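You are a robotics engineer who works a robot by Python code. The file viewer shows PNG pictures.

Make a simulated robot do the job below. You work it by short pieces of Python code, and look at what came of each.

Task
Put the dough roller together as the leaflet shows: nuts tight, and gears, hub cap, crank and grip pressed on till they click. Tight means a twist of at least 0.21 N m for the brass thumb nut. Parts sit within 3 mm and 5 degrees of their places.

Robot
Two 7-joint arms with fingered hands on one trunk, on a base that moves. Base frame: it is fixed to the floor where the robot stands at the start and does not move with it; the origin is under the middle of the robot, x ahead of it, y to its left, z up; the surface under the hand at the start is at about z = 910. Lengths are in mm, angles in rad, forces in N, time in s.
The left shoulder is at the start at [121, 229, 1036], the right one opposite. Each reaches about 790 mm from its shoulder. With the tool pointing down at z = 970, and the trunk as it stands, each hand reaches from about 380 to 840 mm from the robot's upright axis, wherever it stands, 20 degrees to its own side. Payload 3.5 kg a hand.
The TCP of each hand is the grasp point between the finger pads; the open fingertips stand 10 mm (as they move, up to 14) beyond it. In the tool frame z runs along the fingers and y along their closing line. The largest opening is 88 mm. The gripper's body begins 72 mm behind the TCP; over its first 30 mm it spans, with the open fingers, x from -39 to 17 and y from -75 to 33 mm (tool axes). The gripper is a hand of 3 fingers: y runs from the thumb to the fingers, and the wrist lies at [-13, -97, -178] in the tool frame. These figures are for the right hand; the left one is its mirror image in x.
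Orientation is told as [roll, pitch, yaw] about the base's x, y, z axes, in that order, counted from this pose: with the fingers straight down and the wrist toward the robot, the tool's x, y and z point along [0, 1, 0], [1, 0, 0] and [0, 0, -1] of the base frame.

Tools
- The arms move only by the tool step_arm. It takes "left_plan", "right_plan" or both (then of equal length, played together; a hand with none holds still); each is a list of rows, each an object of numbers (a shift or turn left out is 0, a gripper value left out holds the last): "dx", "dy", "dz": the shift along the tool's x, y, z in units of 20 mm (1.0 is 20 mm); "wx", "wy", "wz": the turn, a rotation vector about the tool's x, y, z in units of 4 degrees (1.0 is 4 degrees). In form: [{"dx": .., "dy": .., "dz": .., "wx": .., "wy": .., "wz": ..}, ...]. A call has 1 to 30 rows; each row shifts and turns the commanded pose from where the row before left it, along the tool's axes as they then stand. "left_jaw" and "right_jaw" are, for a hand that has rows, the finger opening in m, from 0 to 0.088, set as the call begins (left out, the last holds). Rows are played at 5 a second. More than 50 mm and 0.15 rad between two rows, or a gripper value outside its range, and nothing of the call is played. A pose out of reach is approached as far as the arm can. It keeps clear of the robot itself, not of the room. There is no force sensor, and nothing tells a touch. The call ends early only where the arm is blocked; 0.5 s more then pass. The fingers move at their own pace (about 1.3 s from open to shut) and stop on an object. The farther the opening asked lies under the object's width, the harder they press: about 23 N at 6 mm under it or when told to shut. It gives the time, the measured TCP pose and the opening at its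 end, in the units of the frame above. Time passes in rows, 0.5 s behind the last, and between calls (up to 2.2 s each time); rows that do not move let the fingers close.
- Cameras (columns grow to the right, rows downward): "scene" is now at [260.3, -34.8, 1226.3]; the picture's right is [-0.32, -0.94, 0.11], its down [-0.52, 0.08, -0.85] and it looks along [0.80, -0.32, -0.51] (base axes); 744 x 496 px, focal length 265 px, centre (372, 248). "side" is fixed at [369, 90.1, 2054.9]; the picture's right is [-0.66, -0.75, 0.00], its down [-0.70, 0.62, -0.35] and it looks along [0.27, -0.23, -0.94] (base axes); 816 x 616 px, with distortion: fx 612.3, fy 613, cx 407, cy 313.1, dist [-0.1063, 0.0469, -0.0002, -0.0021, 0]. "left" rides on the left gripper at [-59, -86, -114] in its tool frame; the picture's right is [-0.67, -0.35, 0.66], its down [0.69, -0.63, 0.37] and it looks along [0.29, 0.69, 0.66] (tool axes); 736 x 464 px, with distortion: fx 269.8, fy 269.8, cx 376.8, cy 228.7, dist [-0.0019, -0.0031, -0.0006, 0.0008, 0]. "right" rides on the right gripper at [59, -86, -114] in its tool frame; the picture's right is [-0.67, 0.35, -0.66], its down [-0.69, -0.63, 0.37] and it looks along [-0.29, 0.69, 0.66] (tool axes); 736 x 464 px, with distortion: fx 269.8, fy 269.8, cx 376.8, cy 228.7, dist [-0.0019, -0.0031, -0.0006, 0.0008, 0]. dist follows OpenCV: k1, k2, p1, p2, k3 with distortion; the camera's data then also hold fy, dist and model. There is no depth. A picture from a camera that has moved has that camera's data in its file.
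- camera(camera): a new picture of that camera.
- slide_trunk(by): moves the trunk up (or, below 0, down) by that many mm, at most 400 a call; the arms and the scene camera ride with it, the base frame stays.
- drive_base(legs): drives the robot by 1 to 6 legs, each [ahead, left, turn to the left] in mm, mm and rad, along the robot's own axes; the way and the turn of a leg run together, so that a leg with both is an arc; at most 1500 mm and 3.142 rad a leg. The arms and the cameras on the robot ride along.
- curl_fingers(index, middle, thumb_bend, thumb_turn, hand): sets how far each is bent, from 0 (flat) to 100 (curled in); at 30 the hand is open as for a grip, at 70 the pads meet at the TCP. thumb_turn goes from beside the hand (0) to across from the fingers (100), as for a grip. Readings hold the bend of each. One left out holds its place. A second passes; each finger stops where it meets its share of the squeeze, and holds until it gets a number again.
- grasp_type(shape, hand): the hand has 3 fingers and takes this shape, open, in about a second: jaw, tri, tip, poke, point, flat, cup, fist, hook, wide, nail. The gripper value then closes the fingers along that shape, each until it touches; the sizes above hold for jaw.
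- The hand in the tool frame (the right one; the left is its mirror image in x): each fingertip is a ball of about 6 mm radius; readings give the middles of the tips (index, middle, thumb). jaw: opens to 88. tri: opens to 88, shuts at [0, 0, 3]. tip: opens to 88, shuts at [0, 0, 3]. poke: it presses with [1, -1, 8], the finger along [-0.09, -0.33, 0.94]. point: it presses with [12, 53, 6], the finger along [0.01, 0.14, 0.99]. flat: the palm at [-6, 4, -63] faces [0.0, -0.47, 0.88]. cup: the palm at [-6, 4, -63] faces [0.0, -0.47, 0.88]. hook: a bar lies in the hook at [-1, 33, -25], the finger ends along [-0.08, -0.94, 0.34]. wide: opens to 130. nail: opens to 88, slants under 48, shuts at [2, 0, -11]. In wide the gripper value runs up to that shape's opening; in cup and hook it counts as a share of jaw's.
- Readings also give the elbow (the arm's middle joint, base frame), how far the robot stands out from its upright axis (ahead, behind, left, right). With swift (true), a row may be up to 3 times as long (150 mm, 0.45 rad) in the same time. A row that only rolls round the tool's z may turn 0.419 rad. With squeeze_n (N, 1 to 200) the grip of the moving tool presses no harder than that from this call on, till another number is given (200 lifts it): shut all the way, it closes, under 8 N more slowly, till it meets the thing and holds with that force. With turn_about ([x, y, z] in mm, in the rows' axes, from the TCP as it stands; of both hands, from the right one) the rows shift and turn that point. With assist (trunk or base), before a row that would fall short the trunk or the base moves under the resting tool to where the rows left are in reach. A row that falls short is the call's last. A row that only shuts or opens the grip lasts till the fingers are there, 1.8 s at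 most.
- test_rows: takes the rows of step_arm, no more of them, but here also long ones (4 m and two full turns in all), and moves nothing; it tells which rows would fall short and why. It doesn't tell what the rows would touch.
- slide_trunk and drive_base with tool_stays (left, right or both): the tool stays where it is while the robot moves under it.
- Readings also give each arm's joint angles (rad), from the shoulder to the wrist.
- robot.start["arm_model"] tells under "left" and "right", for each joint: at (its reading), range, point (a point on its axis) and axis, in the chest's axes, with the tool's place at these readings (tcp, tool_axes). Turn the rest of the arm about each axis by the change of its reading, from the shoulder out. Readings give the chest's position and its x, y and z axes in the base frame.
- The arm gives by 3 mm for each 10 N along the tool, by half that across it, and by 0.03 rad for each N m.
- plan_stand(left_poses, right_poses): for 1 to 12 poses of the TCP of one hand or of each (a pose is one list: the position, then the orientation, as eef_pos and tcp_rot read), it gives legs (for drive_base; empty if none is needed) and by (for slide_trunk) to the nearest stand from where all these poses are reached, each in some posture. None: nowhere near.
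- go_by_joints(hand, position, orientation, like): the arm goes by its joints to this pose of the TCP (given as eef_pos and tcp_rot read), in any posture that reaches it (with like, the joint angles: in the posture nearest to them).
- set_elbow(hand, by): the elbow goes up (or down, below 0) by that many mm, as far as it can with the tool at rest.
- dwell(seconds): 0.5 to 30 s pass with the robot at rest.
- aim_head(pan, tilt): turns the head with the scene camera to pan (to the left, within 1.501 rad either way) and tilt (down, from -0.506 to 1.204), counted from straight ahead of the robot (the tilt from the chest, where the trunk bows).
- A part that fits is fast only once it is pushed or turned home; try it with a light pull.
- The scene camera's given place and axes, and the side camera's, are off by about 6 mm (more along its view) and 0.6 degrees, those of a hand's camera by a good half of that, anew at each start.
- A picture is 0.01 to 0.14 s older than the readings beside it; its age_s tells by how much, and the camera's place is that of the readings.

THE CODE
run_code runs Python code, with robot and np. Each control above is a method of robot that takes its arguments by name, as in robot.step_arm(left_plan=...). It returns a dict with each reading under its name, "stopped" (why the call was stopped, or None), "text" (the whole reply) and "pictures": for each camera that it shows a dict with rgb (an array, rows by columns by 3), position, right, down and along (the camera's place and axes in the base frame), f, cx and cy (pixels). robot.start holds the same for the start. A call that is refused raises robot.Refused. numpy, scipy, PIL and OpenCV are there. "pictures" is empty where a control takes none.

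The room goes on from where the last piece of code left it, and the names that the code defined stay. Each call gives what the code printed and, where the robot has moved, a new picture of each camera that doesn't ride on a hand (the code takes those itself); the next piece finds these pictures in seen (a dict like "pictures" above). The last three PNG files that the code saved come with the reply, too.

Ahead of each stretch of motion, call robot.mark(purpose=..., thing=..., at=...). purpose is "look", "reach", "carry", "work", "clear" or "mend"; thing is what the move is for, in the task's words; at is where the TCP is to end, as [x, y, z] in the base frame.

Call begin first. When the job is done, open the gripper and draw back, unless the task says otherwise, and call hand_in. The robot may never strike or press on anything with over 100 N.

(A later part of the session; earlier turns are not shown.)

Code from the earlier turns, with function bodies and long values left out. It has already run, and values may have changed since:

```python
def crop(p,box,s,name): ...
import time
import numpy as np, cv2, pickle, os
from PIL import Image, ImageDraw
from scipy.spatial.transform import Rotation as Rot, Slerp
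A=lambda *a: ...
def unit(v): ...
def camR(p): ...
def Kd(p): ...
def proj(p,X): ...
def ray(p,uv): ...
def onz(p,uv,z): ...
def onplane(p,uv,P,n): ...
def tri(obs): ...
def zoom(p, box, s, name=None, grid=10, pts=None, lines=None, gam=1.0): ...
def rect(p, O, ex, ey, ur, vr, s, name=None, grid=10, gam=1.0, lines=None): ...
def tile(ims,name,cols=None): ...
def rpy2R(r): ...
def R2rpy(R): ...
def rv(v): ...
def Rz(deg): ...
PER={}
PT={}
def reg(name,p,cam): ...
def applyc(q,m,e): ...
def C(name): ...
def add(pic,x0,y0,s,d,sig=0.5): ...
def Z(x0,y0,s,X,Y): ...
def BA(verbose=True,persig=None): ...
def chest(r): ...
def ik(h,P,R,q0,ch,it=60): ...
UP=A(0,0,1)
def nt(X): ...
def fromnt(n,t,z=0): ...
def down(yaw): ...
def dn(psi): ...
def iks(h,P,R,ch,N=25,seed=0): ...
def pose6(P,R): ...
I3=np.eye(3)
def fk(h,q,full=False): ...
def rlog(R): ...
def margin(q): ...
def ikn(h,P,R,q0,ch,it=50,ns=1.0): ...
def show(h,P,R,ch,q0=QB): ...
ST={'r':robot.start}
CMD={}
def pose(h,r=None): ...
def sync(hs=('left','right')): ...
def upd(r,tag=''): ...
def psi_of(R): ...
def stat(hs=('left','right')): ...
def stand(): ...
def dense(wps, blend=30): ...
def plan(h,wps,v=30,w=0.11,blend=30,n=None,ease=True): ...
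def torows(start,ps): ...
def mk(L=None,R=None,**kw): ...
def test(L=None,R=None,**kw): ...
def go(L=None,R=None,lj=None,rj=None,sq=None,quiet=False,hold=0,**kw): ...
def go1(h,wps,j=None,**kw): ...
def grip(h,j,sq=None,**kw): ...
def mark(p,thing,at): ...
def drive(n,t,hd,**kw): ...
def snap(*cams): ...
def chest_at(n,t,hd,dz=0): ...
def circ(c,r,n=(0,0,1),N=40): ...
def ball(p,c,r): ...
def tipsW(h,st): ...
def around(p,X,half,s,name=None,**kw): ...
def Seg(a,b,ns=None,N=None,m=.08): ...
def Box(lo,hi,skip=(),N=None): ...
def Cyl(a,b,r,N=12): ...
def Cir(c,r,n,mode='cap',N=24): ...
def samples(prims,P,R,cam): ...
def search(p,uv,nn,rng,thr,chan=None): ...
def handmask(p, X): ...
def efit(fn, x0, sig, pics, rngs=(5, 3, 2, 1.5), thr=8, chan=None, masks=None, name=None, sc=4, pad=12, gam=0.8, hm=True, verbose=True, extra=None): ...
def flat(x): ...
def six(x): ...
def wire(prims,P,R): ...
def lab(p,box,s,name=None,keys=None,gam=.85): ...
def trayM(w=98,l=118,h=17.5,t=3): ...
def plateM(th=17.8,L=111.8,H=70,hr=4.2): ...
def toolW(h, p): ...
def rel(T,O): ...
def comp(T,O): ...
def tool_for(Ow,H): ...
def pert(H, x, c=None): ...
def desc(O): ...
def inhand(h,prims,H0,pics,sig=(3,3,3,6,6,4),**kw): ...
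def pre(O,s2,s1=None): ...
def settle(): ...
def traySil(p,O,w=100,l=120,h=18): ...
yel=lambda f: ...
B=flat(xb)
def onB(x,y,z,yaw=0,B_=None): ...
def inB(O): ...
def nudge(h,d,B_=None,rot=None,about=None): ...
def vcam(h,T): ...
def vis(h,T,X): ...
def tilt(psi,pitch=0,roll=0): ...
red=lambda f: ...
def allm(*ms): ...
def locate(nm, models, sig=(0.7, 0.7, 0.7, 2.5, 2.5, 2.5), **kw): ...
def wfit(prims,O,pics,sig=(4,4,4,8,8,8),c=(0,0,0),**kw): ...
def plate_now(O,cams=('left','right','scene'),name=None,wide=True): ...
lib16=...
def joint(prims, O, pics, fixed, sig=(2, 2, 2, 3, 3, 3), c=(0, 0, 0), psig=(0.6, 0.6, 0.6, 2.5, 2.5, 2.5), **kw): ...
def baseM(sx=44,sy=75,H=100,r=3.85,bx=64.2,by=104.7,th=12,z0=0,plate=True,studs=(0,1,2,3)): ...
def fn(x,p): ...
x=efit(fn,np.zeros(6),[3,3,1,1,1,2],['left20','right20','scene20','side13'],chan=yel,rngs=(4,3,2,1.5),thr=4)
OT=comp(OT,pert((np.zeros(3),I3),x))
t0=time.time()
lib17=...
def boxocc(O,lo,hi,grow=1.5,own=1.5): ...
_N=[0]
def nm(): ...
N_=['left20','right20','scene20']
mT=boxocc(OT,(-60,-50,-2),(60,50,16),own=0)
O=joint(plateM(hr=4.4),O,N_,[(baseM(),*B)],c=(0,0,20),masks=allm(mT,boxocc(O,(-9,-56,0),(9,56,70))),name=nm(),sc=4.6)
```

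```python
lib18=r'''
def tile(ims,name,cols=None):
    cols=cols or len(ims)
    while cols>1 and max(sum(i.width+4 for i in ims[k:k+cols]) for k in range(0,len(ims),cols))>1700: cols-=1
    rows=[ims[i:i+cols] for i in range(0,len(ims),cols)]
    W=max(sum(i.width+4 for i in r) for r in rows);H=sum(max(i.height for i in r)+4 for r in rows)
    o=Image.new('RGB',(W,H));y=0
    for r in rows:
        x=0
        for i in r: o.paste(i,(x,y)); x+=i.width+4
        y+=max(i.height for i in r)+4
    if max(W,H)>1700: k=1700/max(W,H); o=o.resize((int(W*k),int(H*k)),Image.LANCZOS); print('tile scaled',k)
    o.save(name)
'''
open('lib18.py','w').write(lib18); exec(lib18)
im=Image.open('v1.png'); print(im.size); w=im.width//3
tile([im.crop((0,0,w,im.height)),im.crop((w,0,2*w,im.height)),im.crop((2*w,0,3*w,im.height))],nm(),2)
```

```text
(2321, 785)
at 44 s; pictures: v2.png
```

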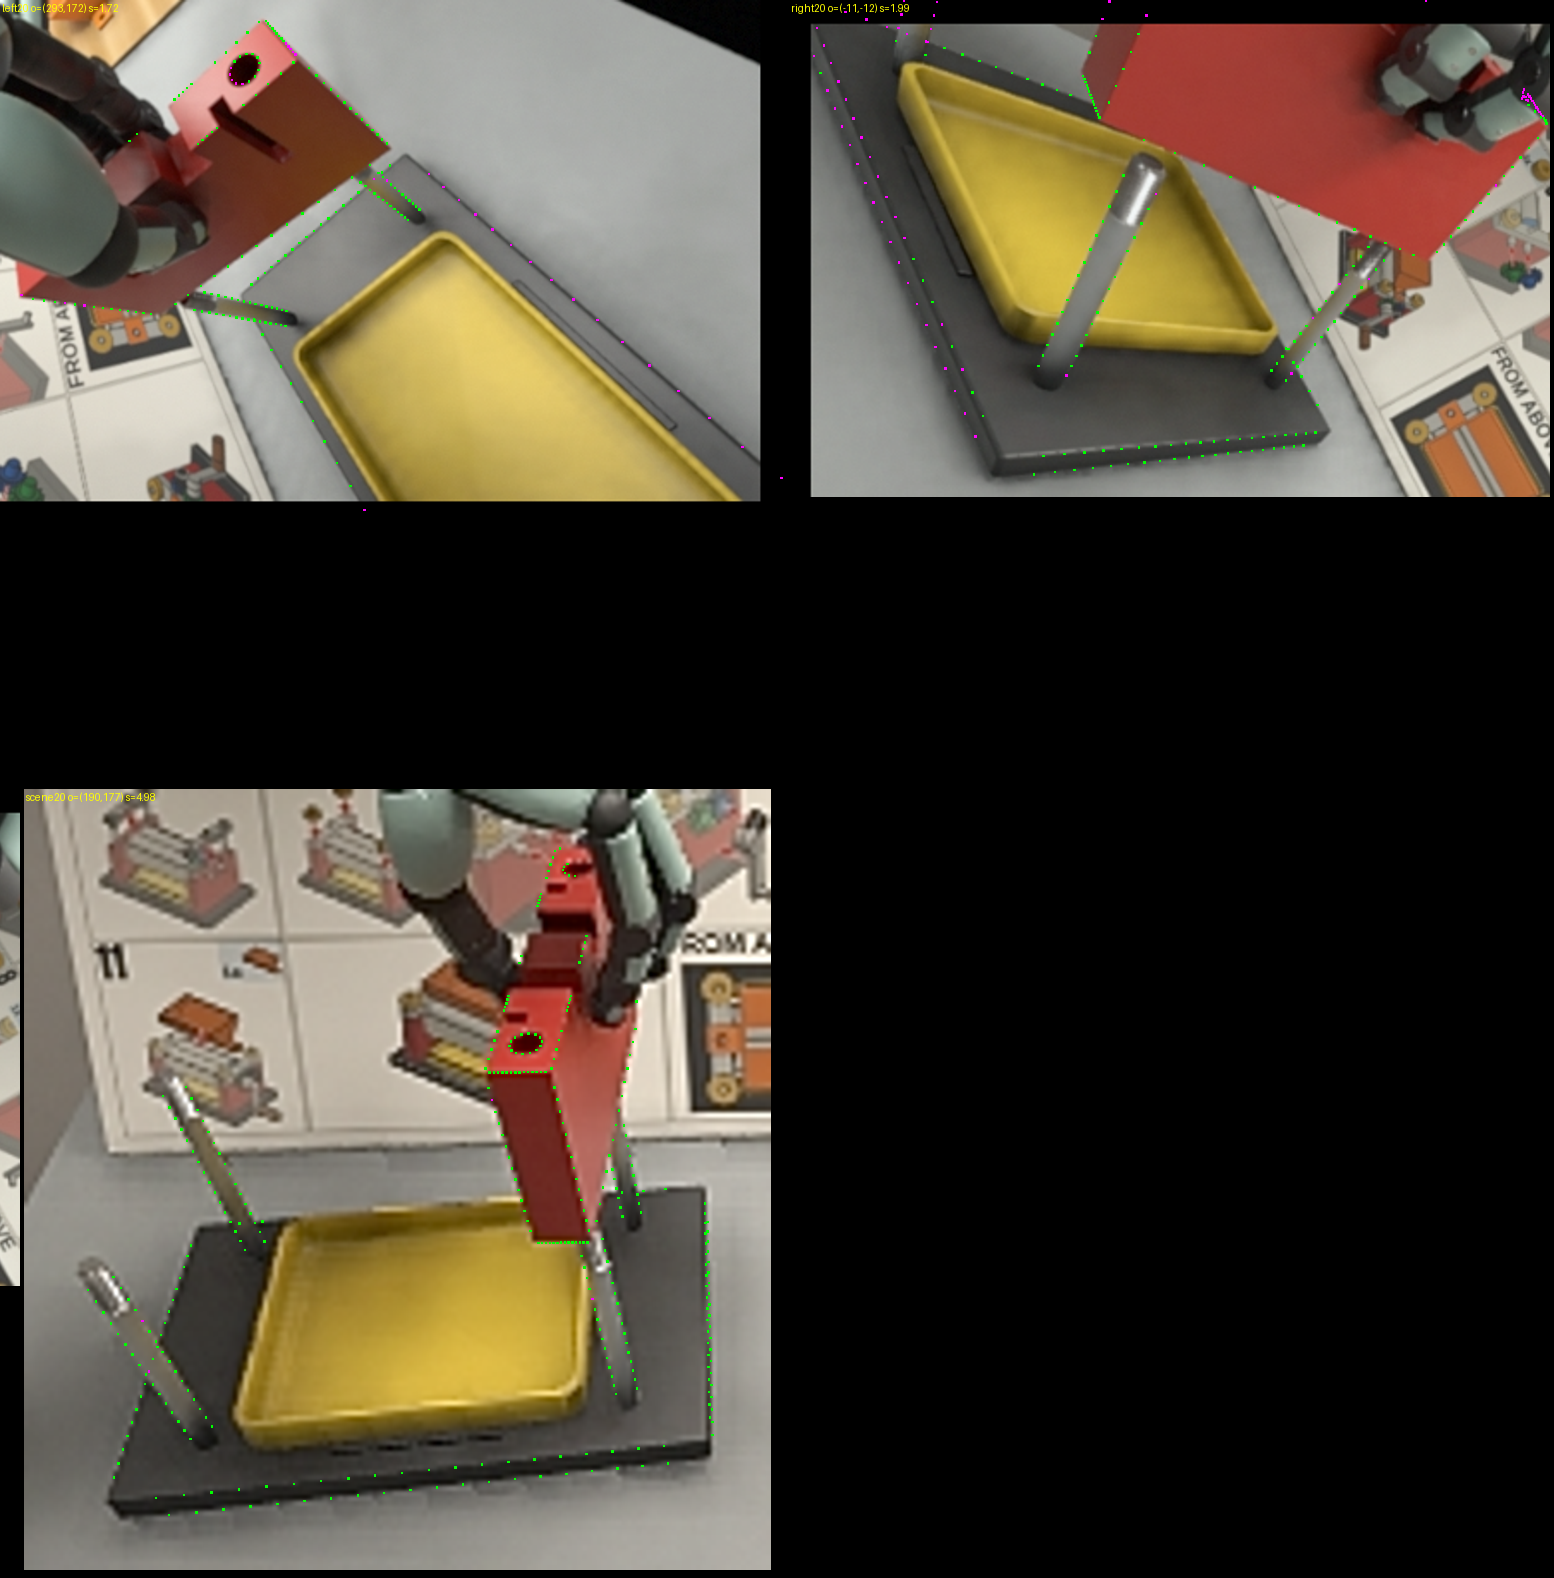

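```python
lib19=r'''
def delta(h,O,Ot,T=None):
    P,R=T or CMD[h]; Pm=pose(h)[0]; dR=Ot[1]@O[1].T
    return Ot[0]+dR@(Pm-O[0])+(P-Pm),dR@R
'''
open('lib19.py','w').write(lib19); exec(lib19)
def plate_meas(O,studs=(0,1,2,3),cams=('left','right','scene'),show=True,others=[]):
    n=snap(*cams)
    O=wfit(plateM(hr=4.4),O,n,c=(0,0,50),chan=red,rngs=(8,5,3),thr=3,verbose=False)
    O=joint(plateM(hr=4.4),O,n,[(baseM(plate=False,studs=studs),*B)],c=(0,0,20),masks=allm(mT,boxocc(O,(-9,-56,0),(9,56,70),own=.01+1.5),*others),name=nm() if show else None,sc=3.1,rngs=(3,2,1.3)); print(inB(O)); return O,n
Ot=onB(0,-75,103,-90)
go(L=[delta('left',O,Ot)],v=4,w=.03)
O,n=plate_meas(Ot)
```

```text
l t45 nt [ 665.6  366.  1081.3] psi -83.9 z [ 0.01 -0.03 -1.  ] err [-1.2 -1.1  0. ] rot [0.09 0.04 0.  ] w 13.8 q [ 1.7  0.8 -1.1  1.5  2.4 -1.4 -0.1] el [ 476.  680. 1198.]
['left21', 'right21', 'scene21']
 per {'left21': [-1.0, 0.2, -0.1, 1.4, 3.2, -1.8], 'right21': [-0.6, 0.4, -0.1, 1.2, 0.0, -0.5], 'scene21': [0.1, 0.2, 0.1, -0.9, -0.1, -0.1]}
inB [ -0.35 -76.96 103.81] rx,ry,yaw [  0.05   0.01 -90.05]
at 45 s; pictures: scene, side, v3.png
```

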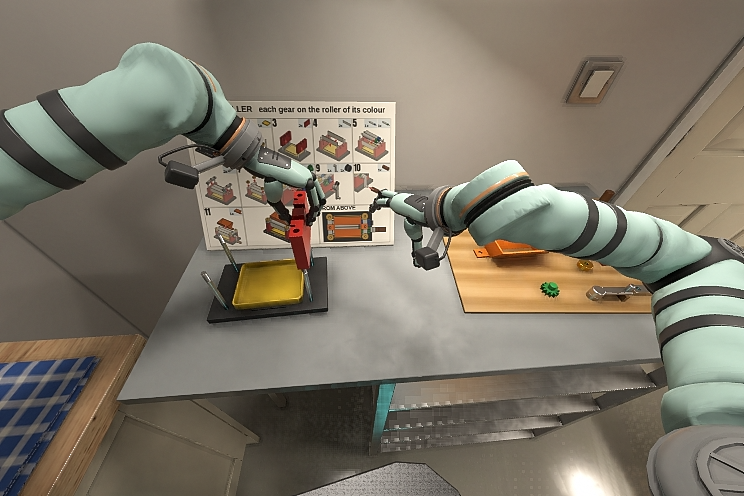

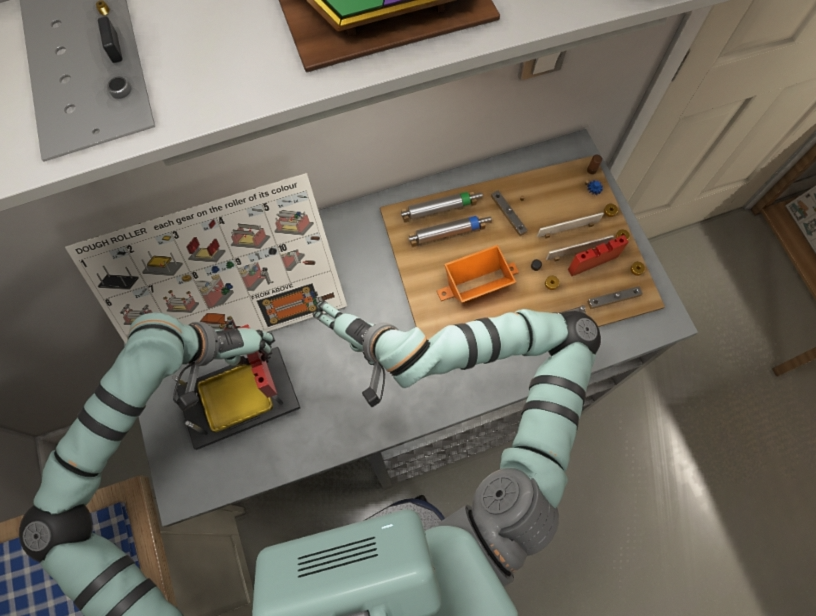

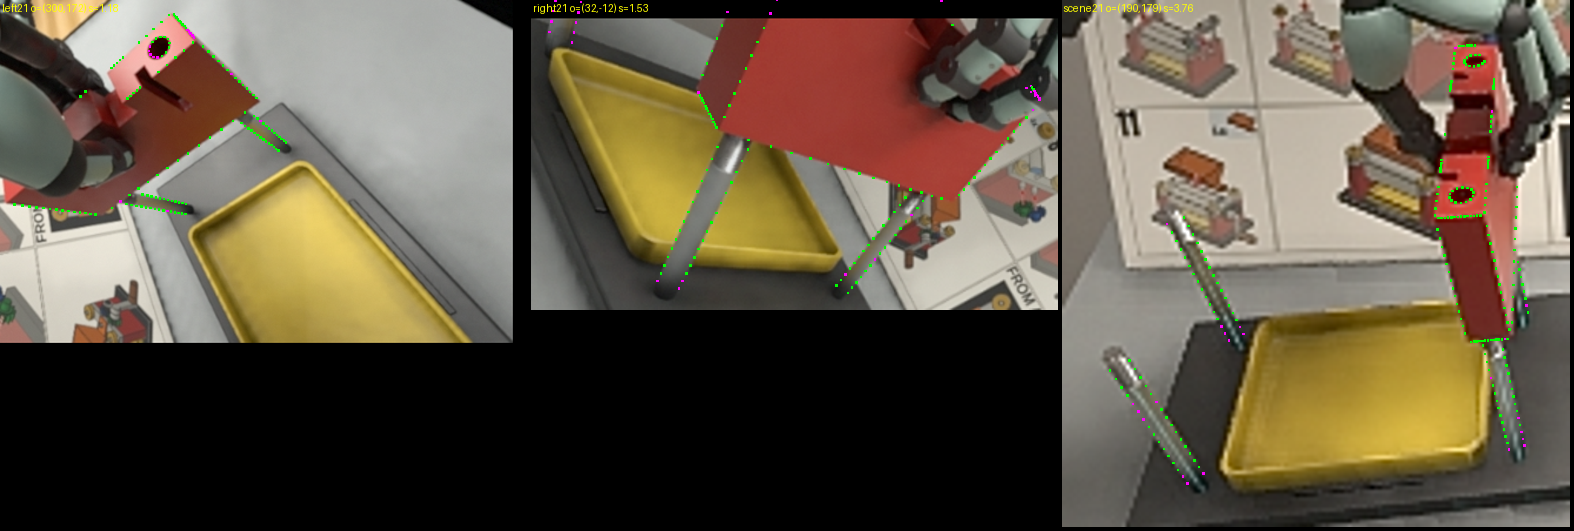

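```python
Ot=onB(0,-75,101.5,-90)
go(L=[delta('left',O,Ot)],v=2,w=.03)
O,n=plate_meas(Ot,show=False)
e=rel(Ot,O)[0]
if np.abs(e[:2]).max()<0.9:
    Ot=onB(0,-75,95,-90); T=delta('left',O,Ot); T1=delta('left',O,onB(0,-75,100.5,-90))
    go(L=[T1,T],v=2,w=.03,blend=0)
    O,n=plate_meas(Ot)
```

```text
l t46 nt [ 667.8  368.7 1079.4] psi -84.0 z [ 0.01 -0.03 -1.  ] err [ 0.7 -0.4  0.4] rot [ 0.12 -0.12 -0.1 ] w 13.8 q [ 1.7  0.8 -1.1  1.5  2.4 -1.4 -0.2] el [ 476.  683. 1194.]
['left22', 'right22', 'scene22']
 per {'left22': [-0.8, 0.6, 0.1, 2.0, 3.7, -1.2], 'right22': [-0.6, 0.6, -0.3, 1.4, -0.2, -1.1], 'scene22': [0.1, 0.1, 0.1, -0.7, 0.0, -0.2]}
inB [  0.11 -74.44 100.98] rx,ry,yaw [ -0.24  -0.76 -89.68]
l t48 nt [ 665.1  367.  1072.6] psi -84.0 z [ 0.01 -0.02 -1.  ] err [-1.7 -0.8 -0.4] rot [-0.15  0.13  0.22] w 13.8 q [ 1.7  0.8 -1.1  1.5  2.4 -1.4 -0.2] el [ 474.  679. 1194.]
['left23', 'right23', 'scene23']
 per {'left23': [-0.6, 0.2, 0.1, 2.0, 2.7, -1.6], 'right23': [-0.5, 0.6, -0.2, 0.7, -0.1, -0.6], 'scene23': [0.0, 0.1, 0.1, -0.8, -0.0, -0.3]}
inB [ -0.78 -75.39  95.01] rx,ry,yaw [ -0.5   0.7 -89.3]
at 48 s; pictures: scene, side, v4.png
```

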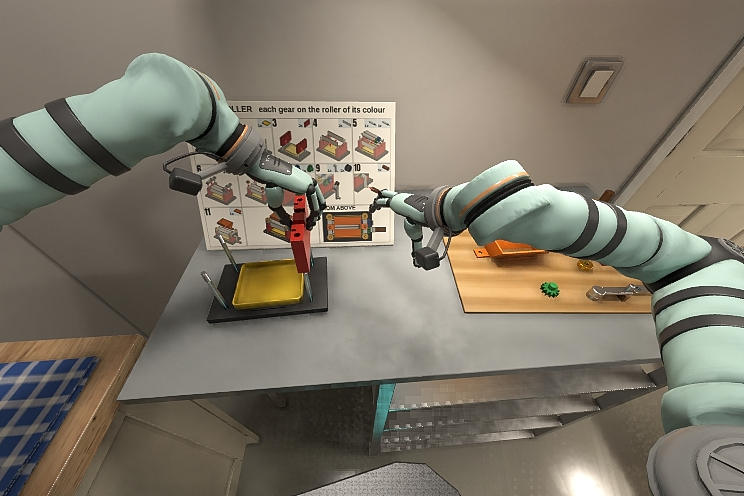

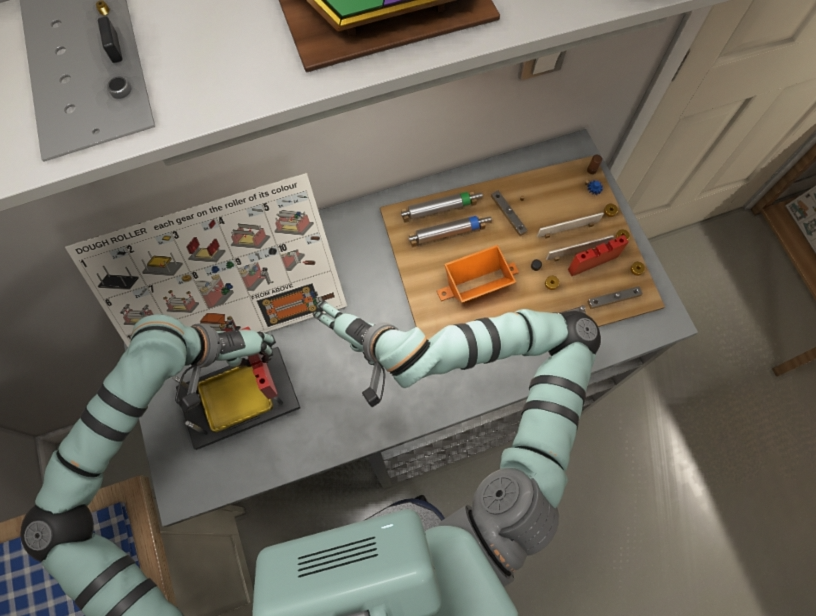

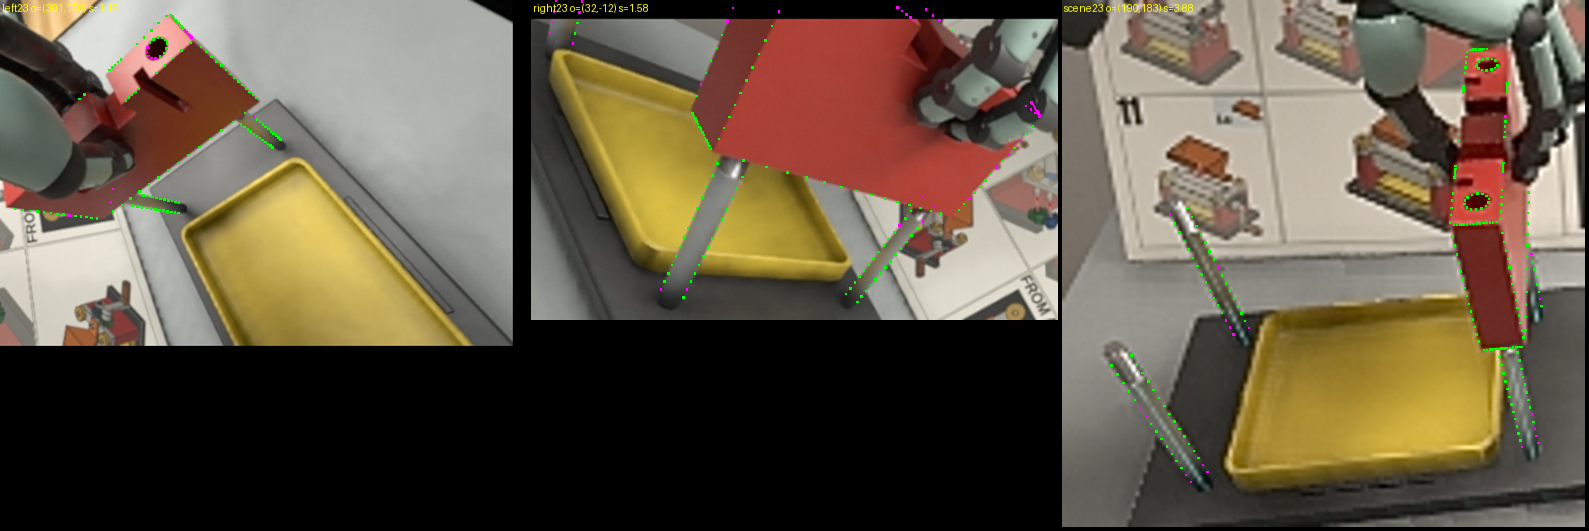

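```python
go(L=[nudge('left',(.7,.4,-8)),nudge('left',(.7,.4,-40))],v=7,blend=6)
e=pose('left')[0]-CMD['left'][0]
O,n=plate_meas(onB(0,-75,55,-90),show=False)
z=rel(B,O)[0][2]
if e[2]<1.5 and z<57:
    go(L=[nudge('left',(0,0,-z-.7))],v=9)
    O,n=plate_meas(onB(0,-75,0,-90))
```

```text
l t49 nt [ 667.6  367.6 1032.2] psi -84.0 z [ 0.01 -0.02 -1.  ] err [ 0.1 -0.6 -0.8] rot [-0.15  0.13  0.22] w 13.8 q [ 1.6  0.8 -1.1  1.6  2.3 -1.3 -0.2] el [ 479.  682. 1166.]
['left24', 'right24', 'scene24']
 per {'left24': [-0.5, -0.0, -0.3, 3.8, 3.0, -2.2], 'right24': [-0.4, 0.8, 0.2, 0.4, 0.3, -1.6], 'scene24': [0.1, 0.0, 0.1, -0.2, -0.3, -0.4]}
inB [  0.95 -75.03  54.36] rx,ry,yaw [ -0.02   0.56 -89.41]
l t52 nt [667.3 368.8 977.8] psi -84.0 z [ 0.01 -0.02 -1.  ] err [-0.2  0.6 -0.1] rot [-0.15  0.13  0.22] w 14.1 q [ 1.5  0.8 -1.1  1.6  2.2 -1.3 -0.2] el [ 473.  685. 1135.]
['left25', 'right25', 'scene25']
 per {'left25': [-0.8, -0.3, 0.1, 1.0, 2.2, -0.3], 'right25': [-0.6, 0.8, -0.2, -0.5, -0.3, -1.9], 'scene25': [-0.0, -0.2, 0.1, -0.5, 0.4, -0.2]}
inB [  0.35 -74.52   0.52] rx,ry,yaw [  0.25   0.7  -89.67]
at 51 s; pictures: scene, side, v5.png
```

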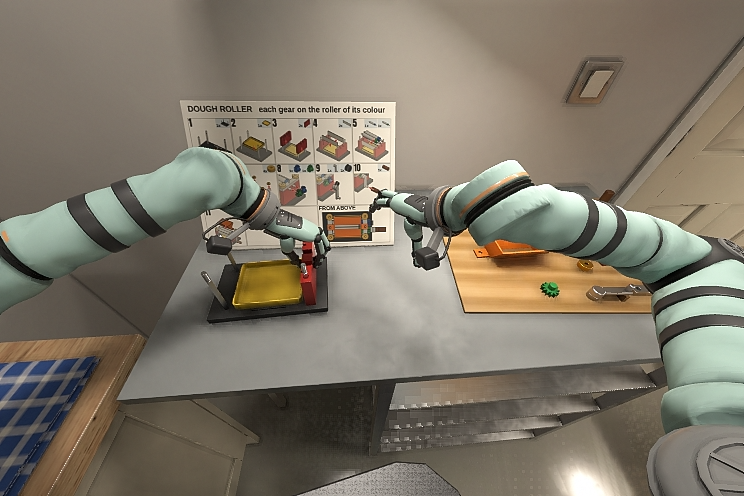

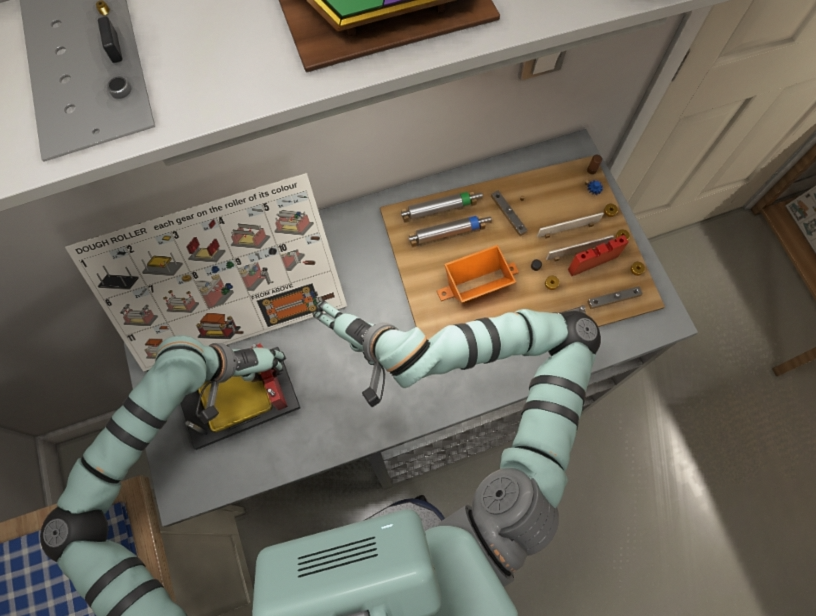

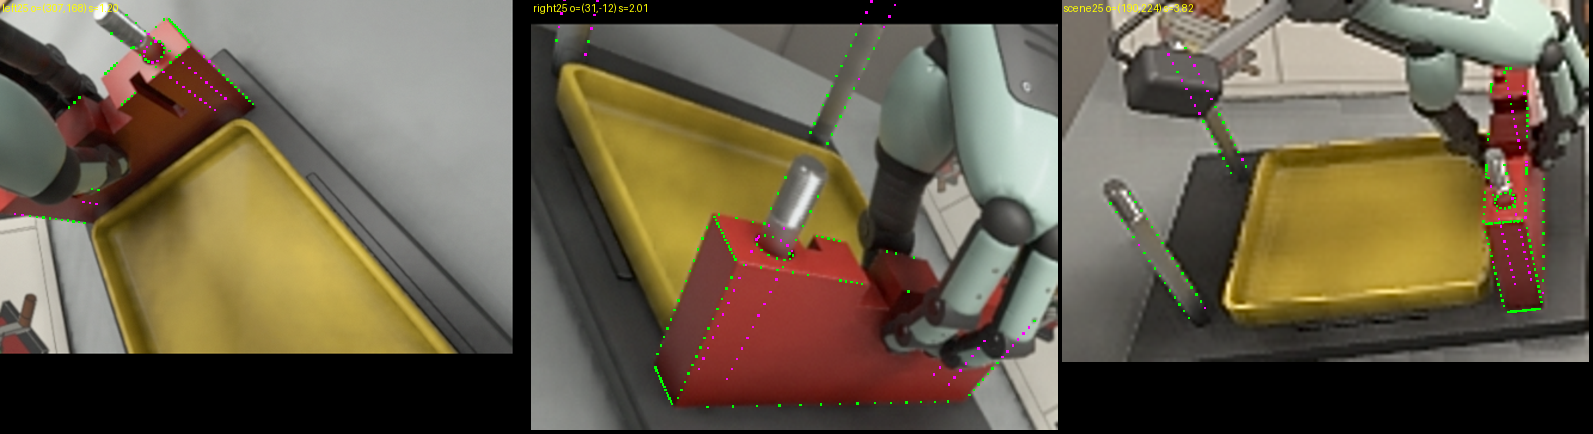

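```python
mark('clear','side plate',CMD['left'][0]+UP*80)
go(L=[nudge('left',(0,0,-.5))],lj=40)
OP1=onB(0,-75,0,-90)
xp2=efit(lambda x,p:[(plateM(hr=4.4),*flat(x))],[*nt((PT['p2hL']+PT['p2hR'])/2)[:2],915.8,183.6],[3,3,.3,3],['right3','right2','scene2','side0'])
def slotM(y=33.5,w=4.4,d=6,h=35,th=17.8,H=70,ny=15,nw=12,nd=9):
    o=[]
    for s in(-1,1):
        for e in(-1,1):
            o+=[Seg((-th/2,s*y+e*w/2,H-h+2),(-th/2,s*y+e*w/2,H-2),[(-1,0,0)],N=8),Seg((-th/2,s*y+e*w/2,H),(-th/2+d,s*y+e*w/2,H),[(0,0,1)],N=3,m=.25)]
            o+=[Seg((-th/2,s*ny+e*nw/2,H),(th/2,s*ny+e*nw/2,H),[(0,0,1)],N=6),Seg((-th/2,s*ny+e*nw/2,H),(-th/2,s*ny+e*nw/2,H-nd),[(-1,0,0)],N=3,m=.25)]
        o+=[Seg((-th/2+d,s*y-w/2,H),(-th/2+d,s*y+w/2,H),[(0,0,1)],N=3,m=.3),Seg((-th/2,s*y-w/2,H-h),(-th/2,s*y+w/2,H-h),[(-1,0,0)],N=3,m=.3),Seg((-th/2,s*ny-nw/2,H-nd),(-th/2,s*ny+nw/2,H-nd),[(-1,0,0)],N=4,m=.2)]
    return o
x=efit(lambda x,p:[(plateM(x[12],x[13],70,x[14])+slotM(*x[4:8],x[12],70,*x[8:11]),*flat(x))],[*xp2,33.5,4.4,6,35,15,12,9,0,17.8,111.8,4.4],[1,1,1,1,1,1,1,3,1,1,1,0,.3,.3,.5],['right3'],name=nm(),sc=7,thr=4,rngs=(6,4,3,2,1.5))
def bladeM(L=141,H=35,th=3): return [q for q in Box((-th/2,-L/2,0),(th/2,L/2,H),N=14) if abs((q[2]-q[1])[0])<.1]
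xl=[]
for a in('l1','l2'):
    c=nt((PT[a+'L']+PT[a+'R'])/2); xl.append(efit(lambda x,p:[(bladeM(*x[4:7]),*flat(x))],[c[0],c[1],916,-4,141,35,3],[2,2,.5,1,2,2,.5],['right3','left3','right2','left2'],name=nm() if a=='l1' else None,sc=3,rngs=(3,2,1.5)))
for s in[(175,-150,-10),(175,-200,-10),(175,-120,-20)]:
    ch=chest_at(*s,120); print(s,show('left',fromnt(684,-317,970),dn(3.6),ch),show('right',fromnt(720,-298,940),dn(-4),ch),show('right',fromnt(775,-302,940),dn(-4),ch),sep='\n  ')
```

```text
l t53 nt [666.5 368.2 977.4] psi -84.0 z [ 0.01 -0.02 -1.  ] err [-1. -0. -0.] rot [-0.15  0.13  0.22] w 38.3 q [ 1.5  0.8 -1.1  1.6  2.2 -1.3 -0.2] el [ 476.  682. 1135.]
fit [ 684.52 -316.7   915.41  183.65] sd [0.04 0.05 0.05 0.06]  right3 67/176 0.27 right2 160/176 0.22 scene2 167/176 0.23 side0 162/176 0.22
fit [ 684.38 -316.45  915.17  183.7    33.22    5.16    6.91   32.91   14.56   11.31   10.08    0.     17.75  111.82    4.66] sd [0.19 0.17 0.24 0.08 0.1  0.14 0.12 0.27 0.06 0.12 0.14 0.   0.08 0.22 0.08]  right3 131/276 0.19
fit [ 774.43 -301.7   915.32   -3.97  141.34   35.32    3.4 ] sd [0.04 0.08 0.33 0.05 0.17 0.38 0.07]  right3 69/84 0.26 left3 45/84 0.41 right2 61/84 0.28 left2 47/84 0.37
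fit [ 719.62 -297.88  916.61   -4.    141.32   33.98    3.46] sd [0.05 0.07 0.35 0.06 0.15 0.37 0.08]  right3 45/84 0.27 left3 37/84 0.22 right2 60/84 0.28 left2 43/84 0.28
(175, -150, -10)
  ok m0.67 q=[ 1.9  0.3 -1.5  1.4  1.7 -1.7  2.3] el=[ 570.  -30. 1207.]
  ok m0.79 q=[ 1.7  0.8 -1.5  1.7  1.4 -1.4  1.8] el=[ 469. -539. 1181.]
  ok m1.07 q=[ 1.7  0.7 -1.5  1.4  1.4 -1.2  1.5] el=[ 483. -512. 1173.]
(175, -200, -10)
  ok m0.62 q=[ 1.9  0.5 -1.6  1.6  1.7 -1.8  2.4] el=[ 582.  -31. 1214.]
  ok m0.85 q=[ 1.7  0.7 -1.5  1.7  1.4 -1.4  1.8] el=[ 488. -550. 1180.]
  ok m0.96 q=[ 1.7  0.6 -1.5  1.4  1.4 -1.3  1.6] el=[ 497. -525. 1172.]
(175, -120, -20)
  ok m0.54 q=[ 1.9  0.5 -1.6  1.5  1.7 -1.8  2.5] el=[ 603.  -31. 1212.]
  ok m0.98 q=[ 1.7  0.6 -1.5  1.5  1.4 -1.2  1.6] el=[ 429. -508. 1175.]
  ok m0.87 q=[ 1.7  0.5 -1.5  1.2  1.5 -1.1  1.3] el=[ 447. -472. 1166.]
at 53 s; pictures: scene, side, v6.png, v7.png
```

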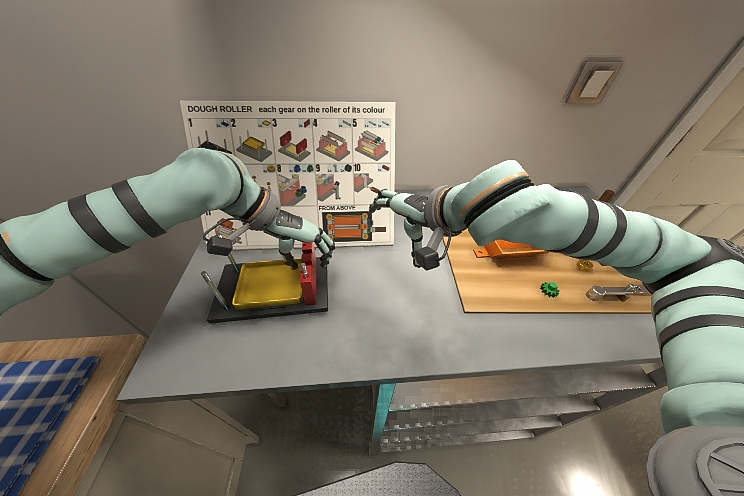

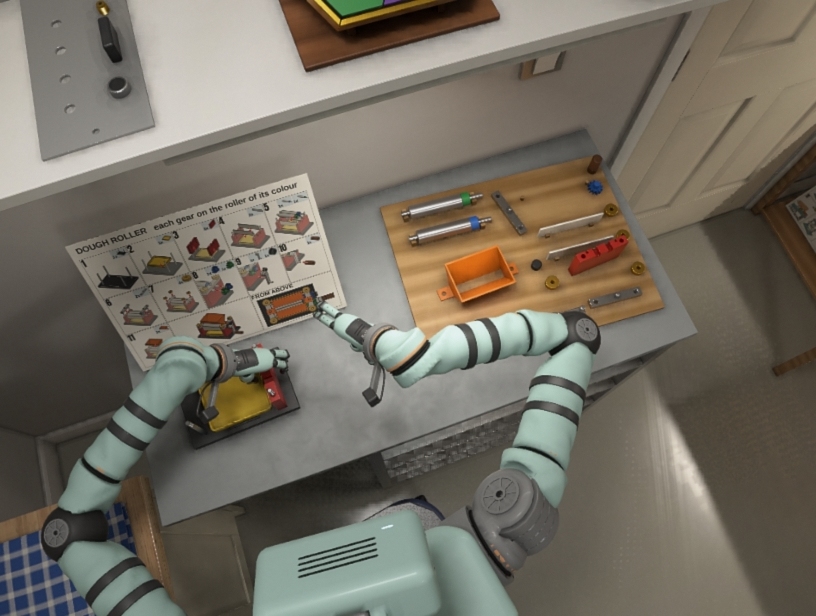

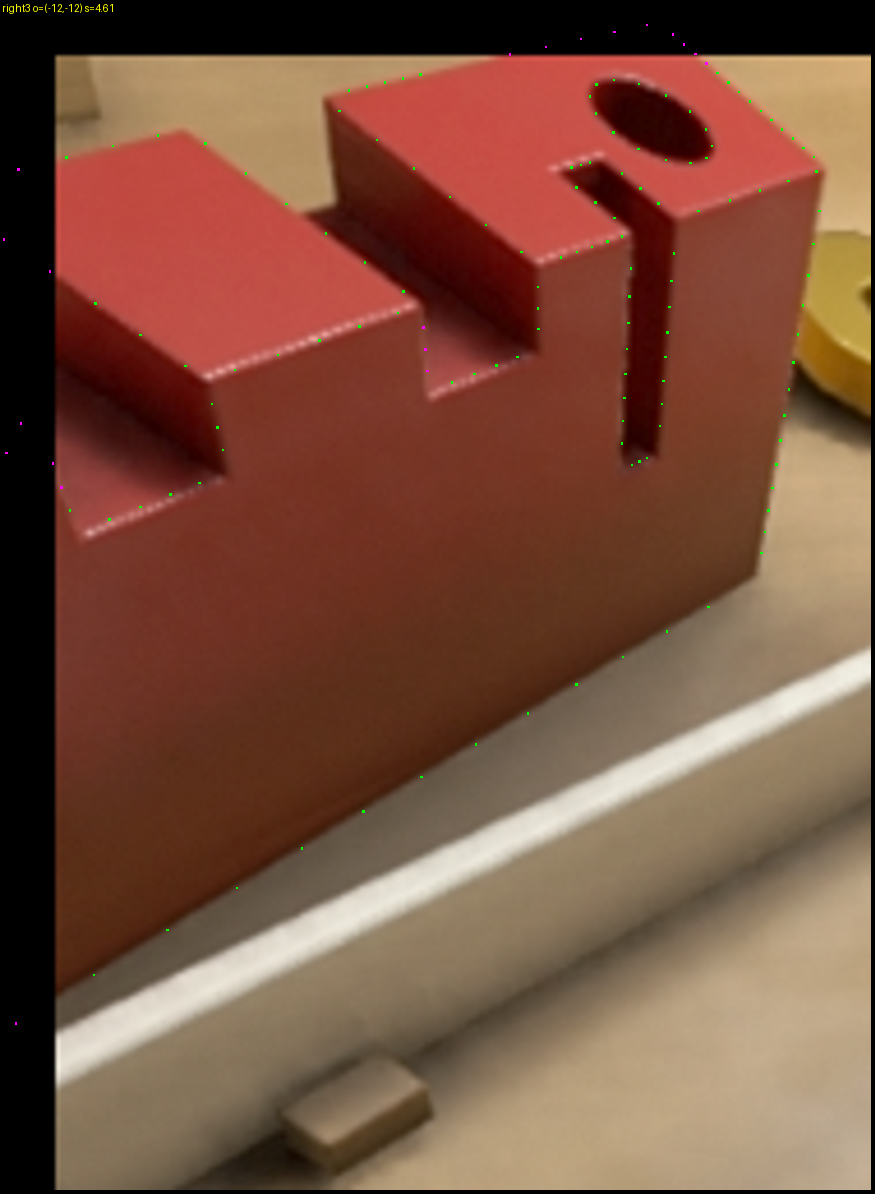

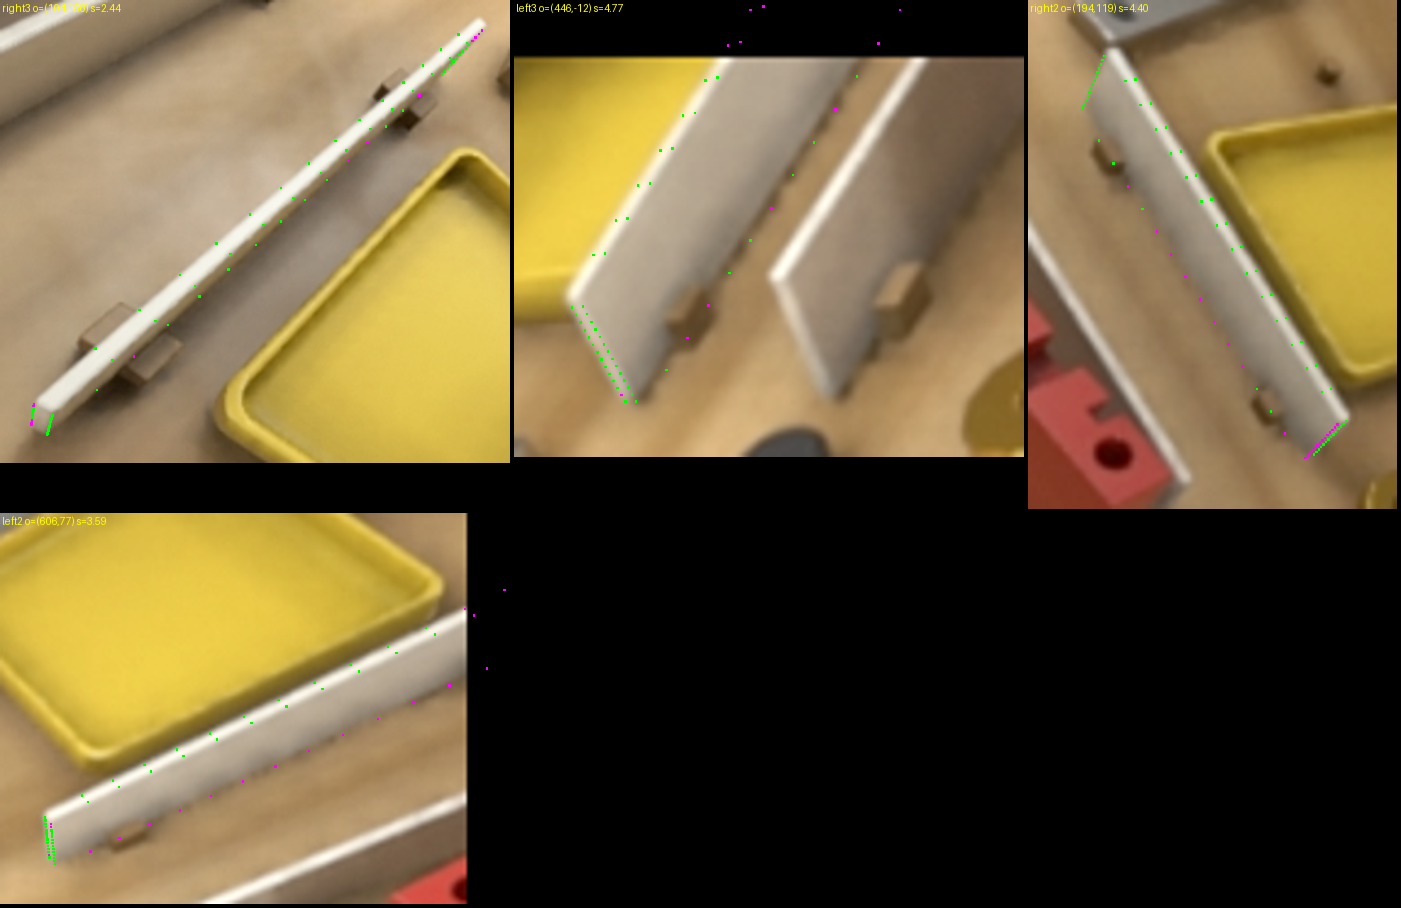

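```python
SP=(175,-170,-10)
L1=pre((fromnt(680,-310,1075),dn(3.6)),SP); R1=pre((fromnt(660,-540,1075),dn(-4)),SP); print(nt(L1[0]),nt(R1[0]))
WL=[(CMD['left'][0]+UP*95,CMD['left'][1]),L1]; WR=[R1]
t=test(L=WL,R=WR,blend=40)
if t.startswith('every'):
    mark('reach','side plate',fromnt(684,-317,970))
    go(L=WL,R=WR,blend=40,v=26)
    drive(*SP); upd(robot.grasp_type(shape='jaw',hand='right')); sync(); stat()
    n=snap('left','right','scene','side')
    xp2=efit(lambda x,p:[(plateM(hr=4.6),*flat(x))],xp2,[3,3,1,3],n,name=nm(),sc=2.5)
```

```text
[ 703.38  322.35 1075.  ] [ 761.9    99.02 1075.  ]
test 22 rows: every row is in reach
left fingertips at the last pose, as now bent (base frame): [[798.0, 38.0, 1071.0], [797.0, 54.0, 1072.0], [745.0, 42.0, 1072.0]]
right fingertips at the last pose, as now bent (base frame): [[808.0, -186.0, 1080.0], [807.0, -200.0, 1079.0], [683.0, -179.0, 1080.0]]
l t58 nt [ 701.6  321.8 1073.8] psi 23.1 z [-0. -0. -1.] err [-1.8 -0.6 -1.2] rot [-0.2   0.17 -0.19] w 38.3 q [ 2.3  0.5 -1.7  1.5  2.  -1.6  2.2] el [ 471.  540. 1322.]
r t58 nt [ 760.8   99.4 1072.8] psi 16.1 z [ 0.    0.01 -1.  ] err [-1.1  0.4 -2.2] rot [ 0.34 -0.14  0.42] w 115.1 q [ 1.2  1.3 -0.6  1.9  1.8 -1.7  1.2] el [ 500. -150. 1155.]
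stand [ 168.68 -162.67  -11.2 ]
l t62 nt [ 672.2 -317.  1075.7] psi 3.0 z [ 0.  0. -1.] err [0. 0. 0.] rot [0. 0. 0.] w 38.3 q [ 2.3  0.5 -1.7  1.5  2.  -1.6  2.2] el [ 528.  -31. 1324.]
r t62 nt [ 648.5 -543.5 1073.3] psi -4.8 z [ 0.  0. -1.] err [0. 0. 0.] rot [0. 0. 0.] w 87.9 q [ 1.2  1.3 -0.6  1.9  1.8 -1.7  1.2] el [ 321. -688. 1152.]
['left26', 'right26', 'scene26', 'side26']
fit [ 684.6  -316.28  916.17  183.89] sd [0.09 0.06 0.15 0.09]  left26 71/102 0.30 right26 89/176 0.29 scene26 164/176 0.33 side26 12/150 0.35
at 63 s; pictures: scene, side, v8.png
```

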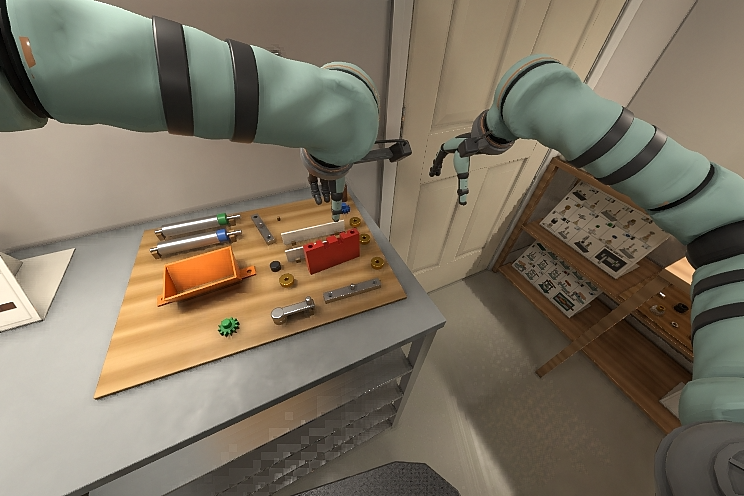

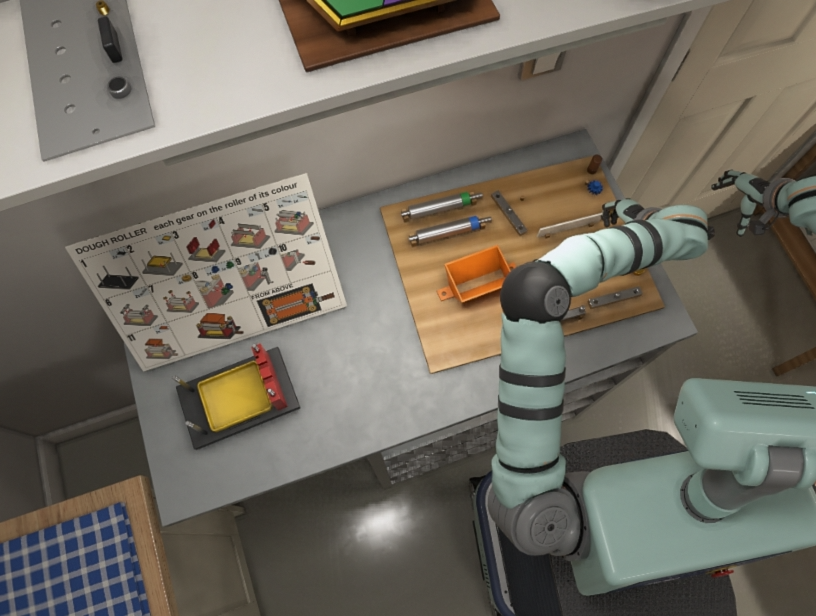

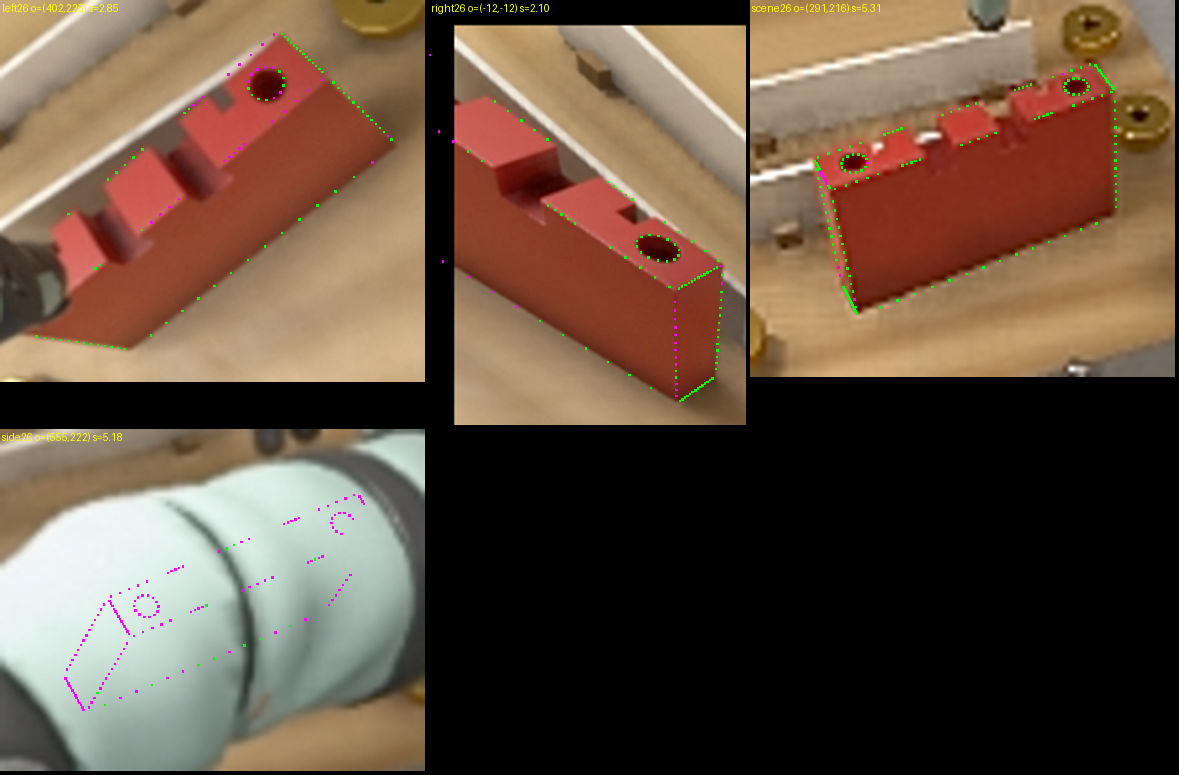

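```python
def gp(x,z,yaw=0,dx=0,dy=0):
    P,R=flat(x); return P+R@A(dx,dy,z),dn(x[3]+yaw)
mark('reach','side plate',gp(xp2,52,180)[0])
go(L=[gp(xp2,105,180),gp(xp2,88,180)],v=16,blend=20)
n=snap('left','right','scene'); x=efit(lambda x,p:[(plateM(hr=4.6),*flat(x))],xp2,[3,3,1,3],n)
if np.abs(x-xp2).max()<2:
    e=pose('left')[0]-CMD['left'][0]; G=gp(x,51,180); go(L=[(G[0]-e*.5,G[1])],v=12)
    grip('left',6,sq=7,hold=2); print(ST['r']['left_fingertips'])
    mark('carry','side plate',CMD['left'][0]+UP*80)
    go(L=[(CMD['left'][0]+UP*45,CMD['left'][1])],v=12); print(ST['r']['left_fingertips'])
    H0=rel(G,flat(x)); n=snap('left','right','scene')
    HP=inhand('left',plateM(hr=4.6),H0,n,chan=red,rngs=(10,6,3),thr=3); HP=inhand('left',plateM(hr=4.6),HP,n,rngs=(3,2,1.5),name=nm(),sc=3); print(HP[0],desc(comp(pose('left'),HP)))
```

```text
l t64 nt [ 683.2 -317.2 1003.7] psi 3.5 z [-0.  0. -1.] err [-1.4 -0.9 -0.5] rot [ 0.11  0.12 -0.37] w 38.3 q [ 2.2  0.4 -1.8  1.5  1.9 -1.5  2.3] el [ 548.  -44. 1285.]
['left27', 'right27', 'scene27']
fit [ 685.18 -316.06  915.58  183.55] sd [0.12 0.05 0.15 0.12]  left27 62/89 0.34 right27 85/121 0.31 scene27 157/166 0.31
l t66 nt [ 684.3 -313.9  967.4] psi 3.5 z [-0.  0. -1.] err [-1.6  1.8  0.6] rot [ 0.11  0.12 -0.03] w 38.3 q [ 2.1  0.4 -1.8  1.5  1.8 -1.4  2.3] el [ 555.  -48. 1267.]
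l t67 nt [ 684.4 -313.7  967.5] psi 3.6 z [-0.  0. -1.] err [-1.5  1.9  0.7] rot [0.11 0.12 0.03] w 14.4 q [ 2.1  0.4 -1.8  1.5  1.8 -1.4  2.3] el [ 555.  -48. 1267.]
[[-4.3, 12.8, 3.5], [8.5, 13.6, 3.0], [0.1, -13.0, 3.2]]
l t69 nt [ 685.  -313.7 1012.2] psi 3.6 z [-0.  0. -1.] err [-0.9  1.9  0.4] rot [0.11 0.12 0.03] w 14.7 q [ 2.2  0.4 -1.8  1.5  1.9 -1.5  2.3] el [ 548.  -37. 1293.]
[[-5.0, 12.9, 3.2], [8.5, 13.6, 3.0], [-0.2, -14.8, 1.9]]
['left28', 'right28', 'scene28']
fit [-0.85  0.94  2.42  0.65  2.92 -0.29] sd [0.05 0.09 0.12 0.1  0.07 0.08]  left28 53/93 0.42 right28 56/118 0.44 scene28 106/159 0.42
fit [-0.16  0.54  0.11 -0.   -0.8   1.33] sd [0.05 0.15 0.12 0.14 0.07 0.18]  left28 45/93 0.38 right28 79/118 0.26 scene28 134/159 0.40
[ 0.83  0.93 53.48] nt [ 685.74 -312.7   958.72]  rx,ry,yaw [  -2.23   -0.75 -177.45]
at 69 s; pictures: scene, side, v9.png
```

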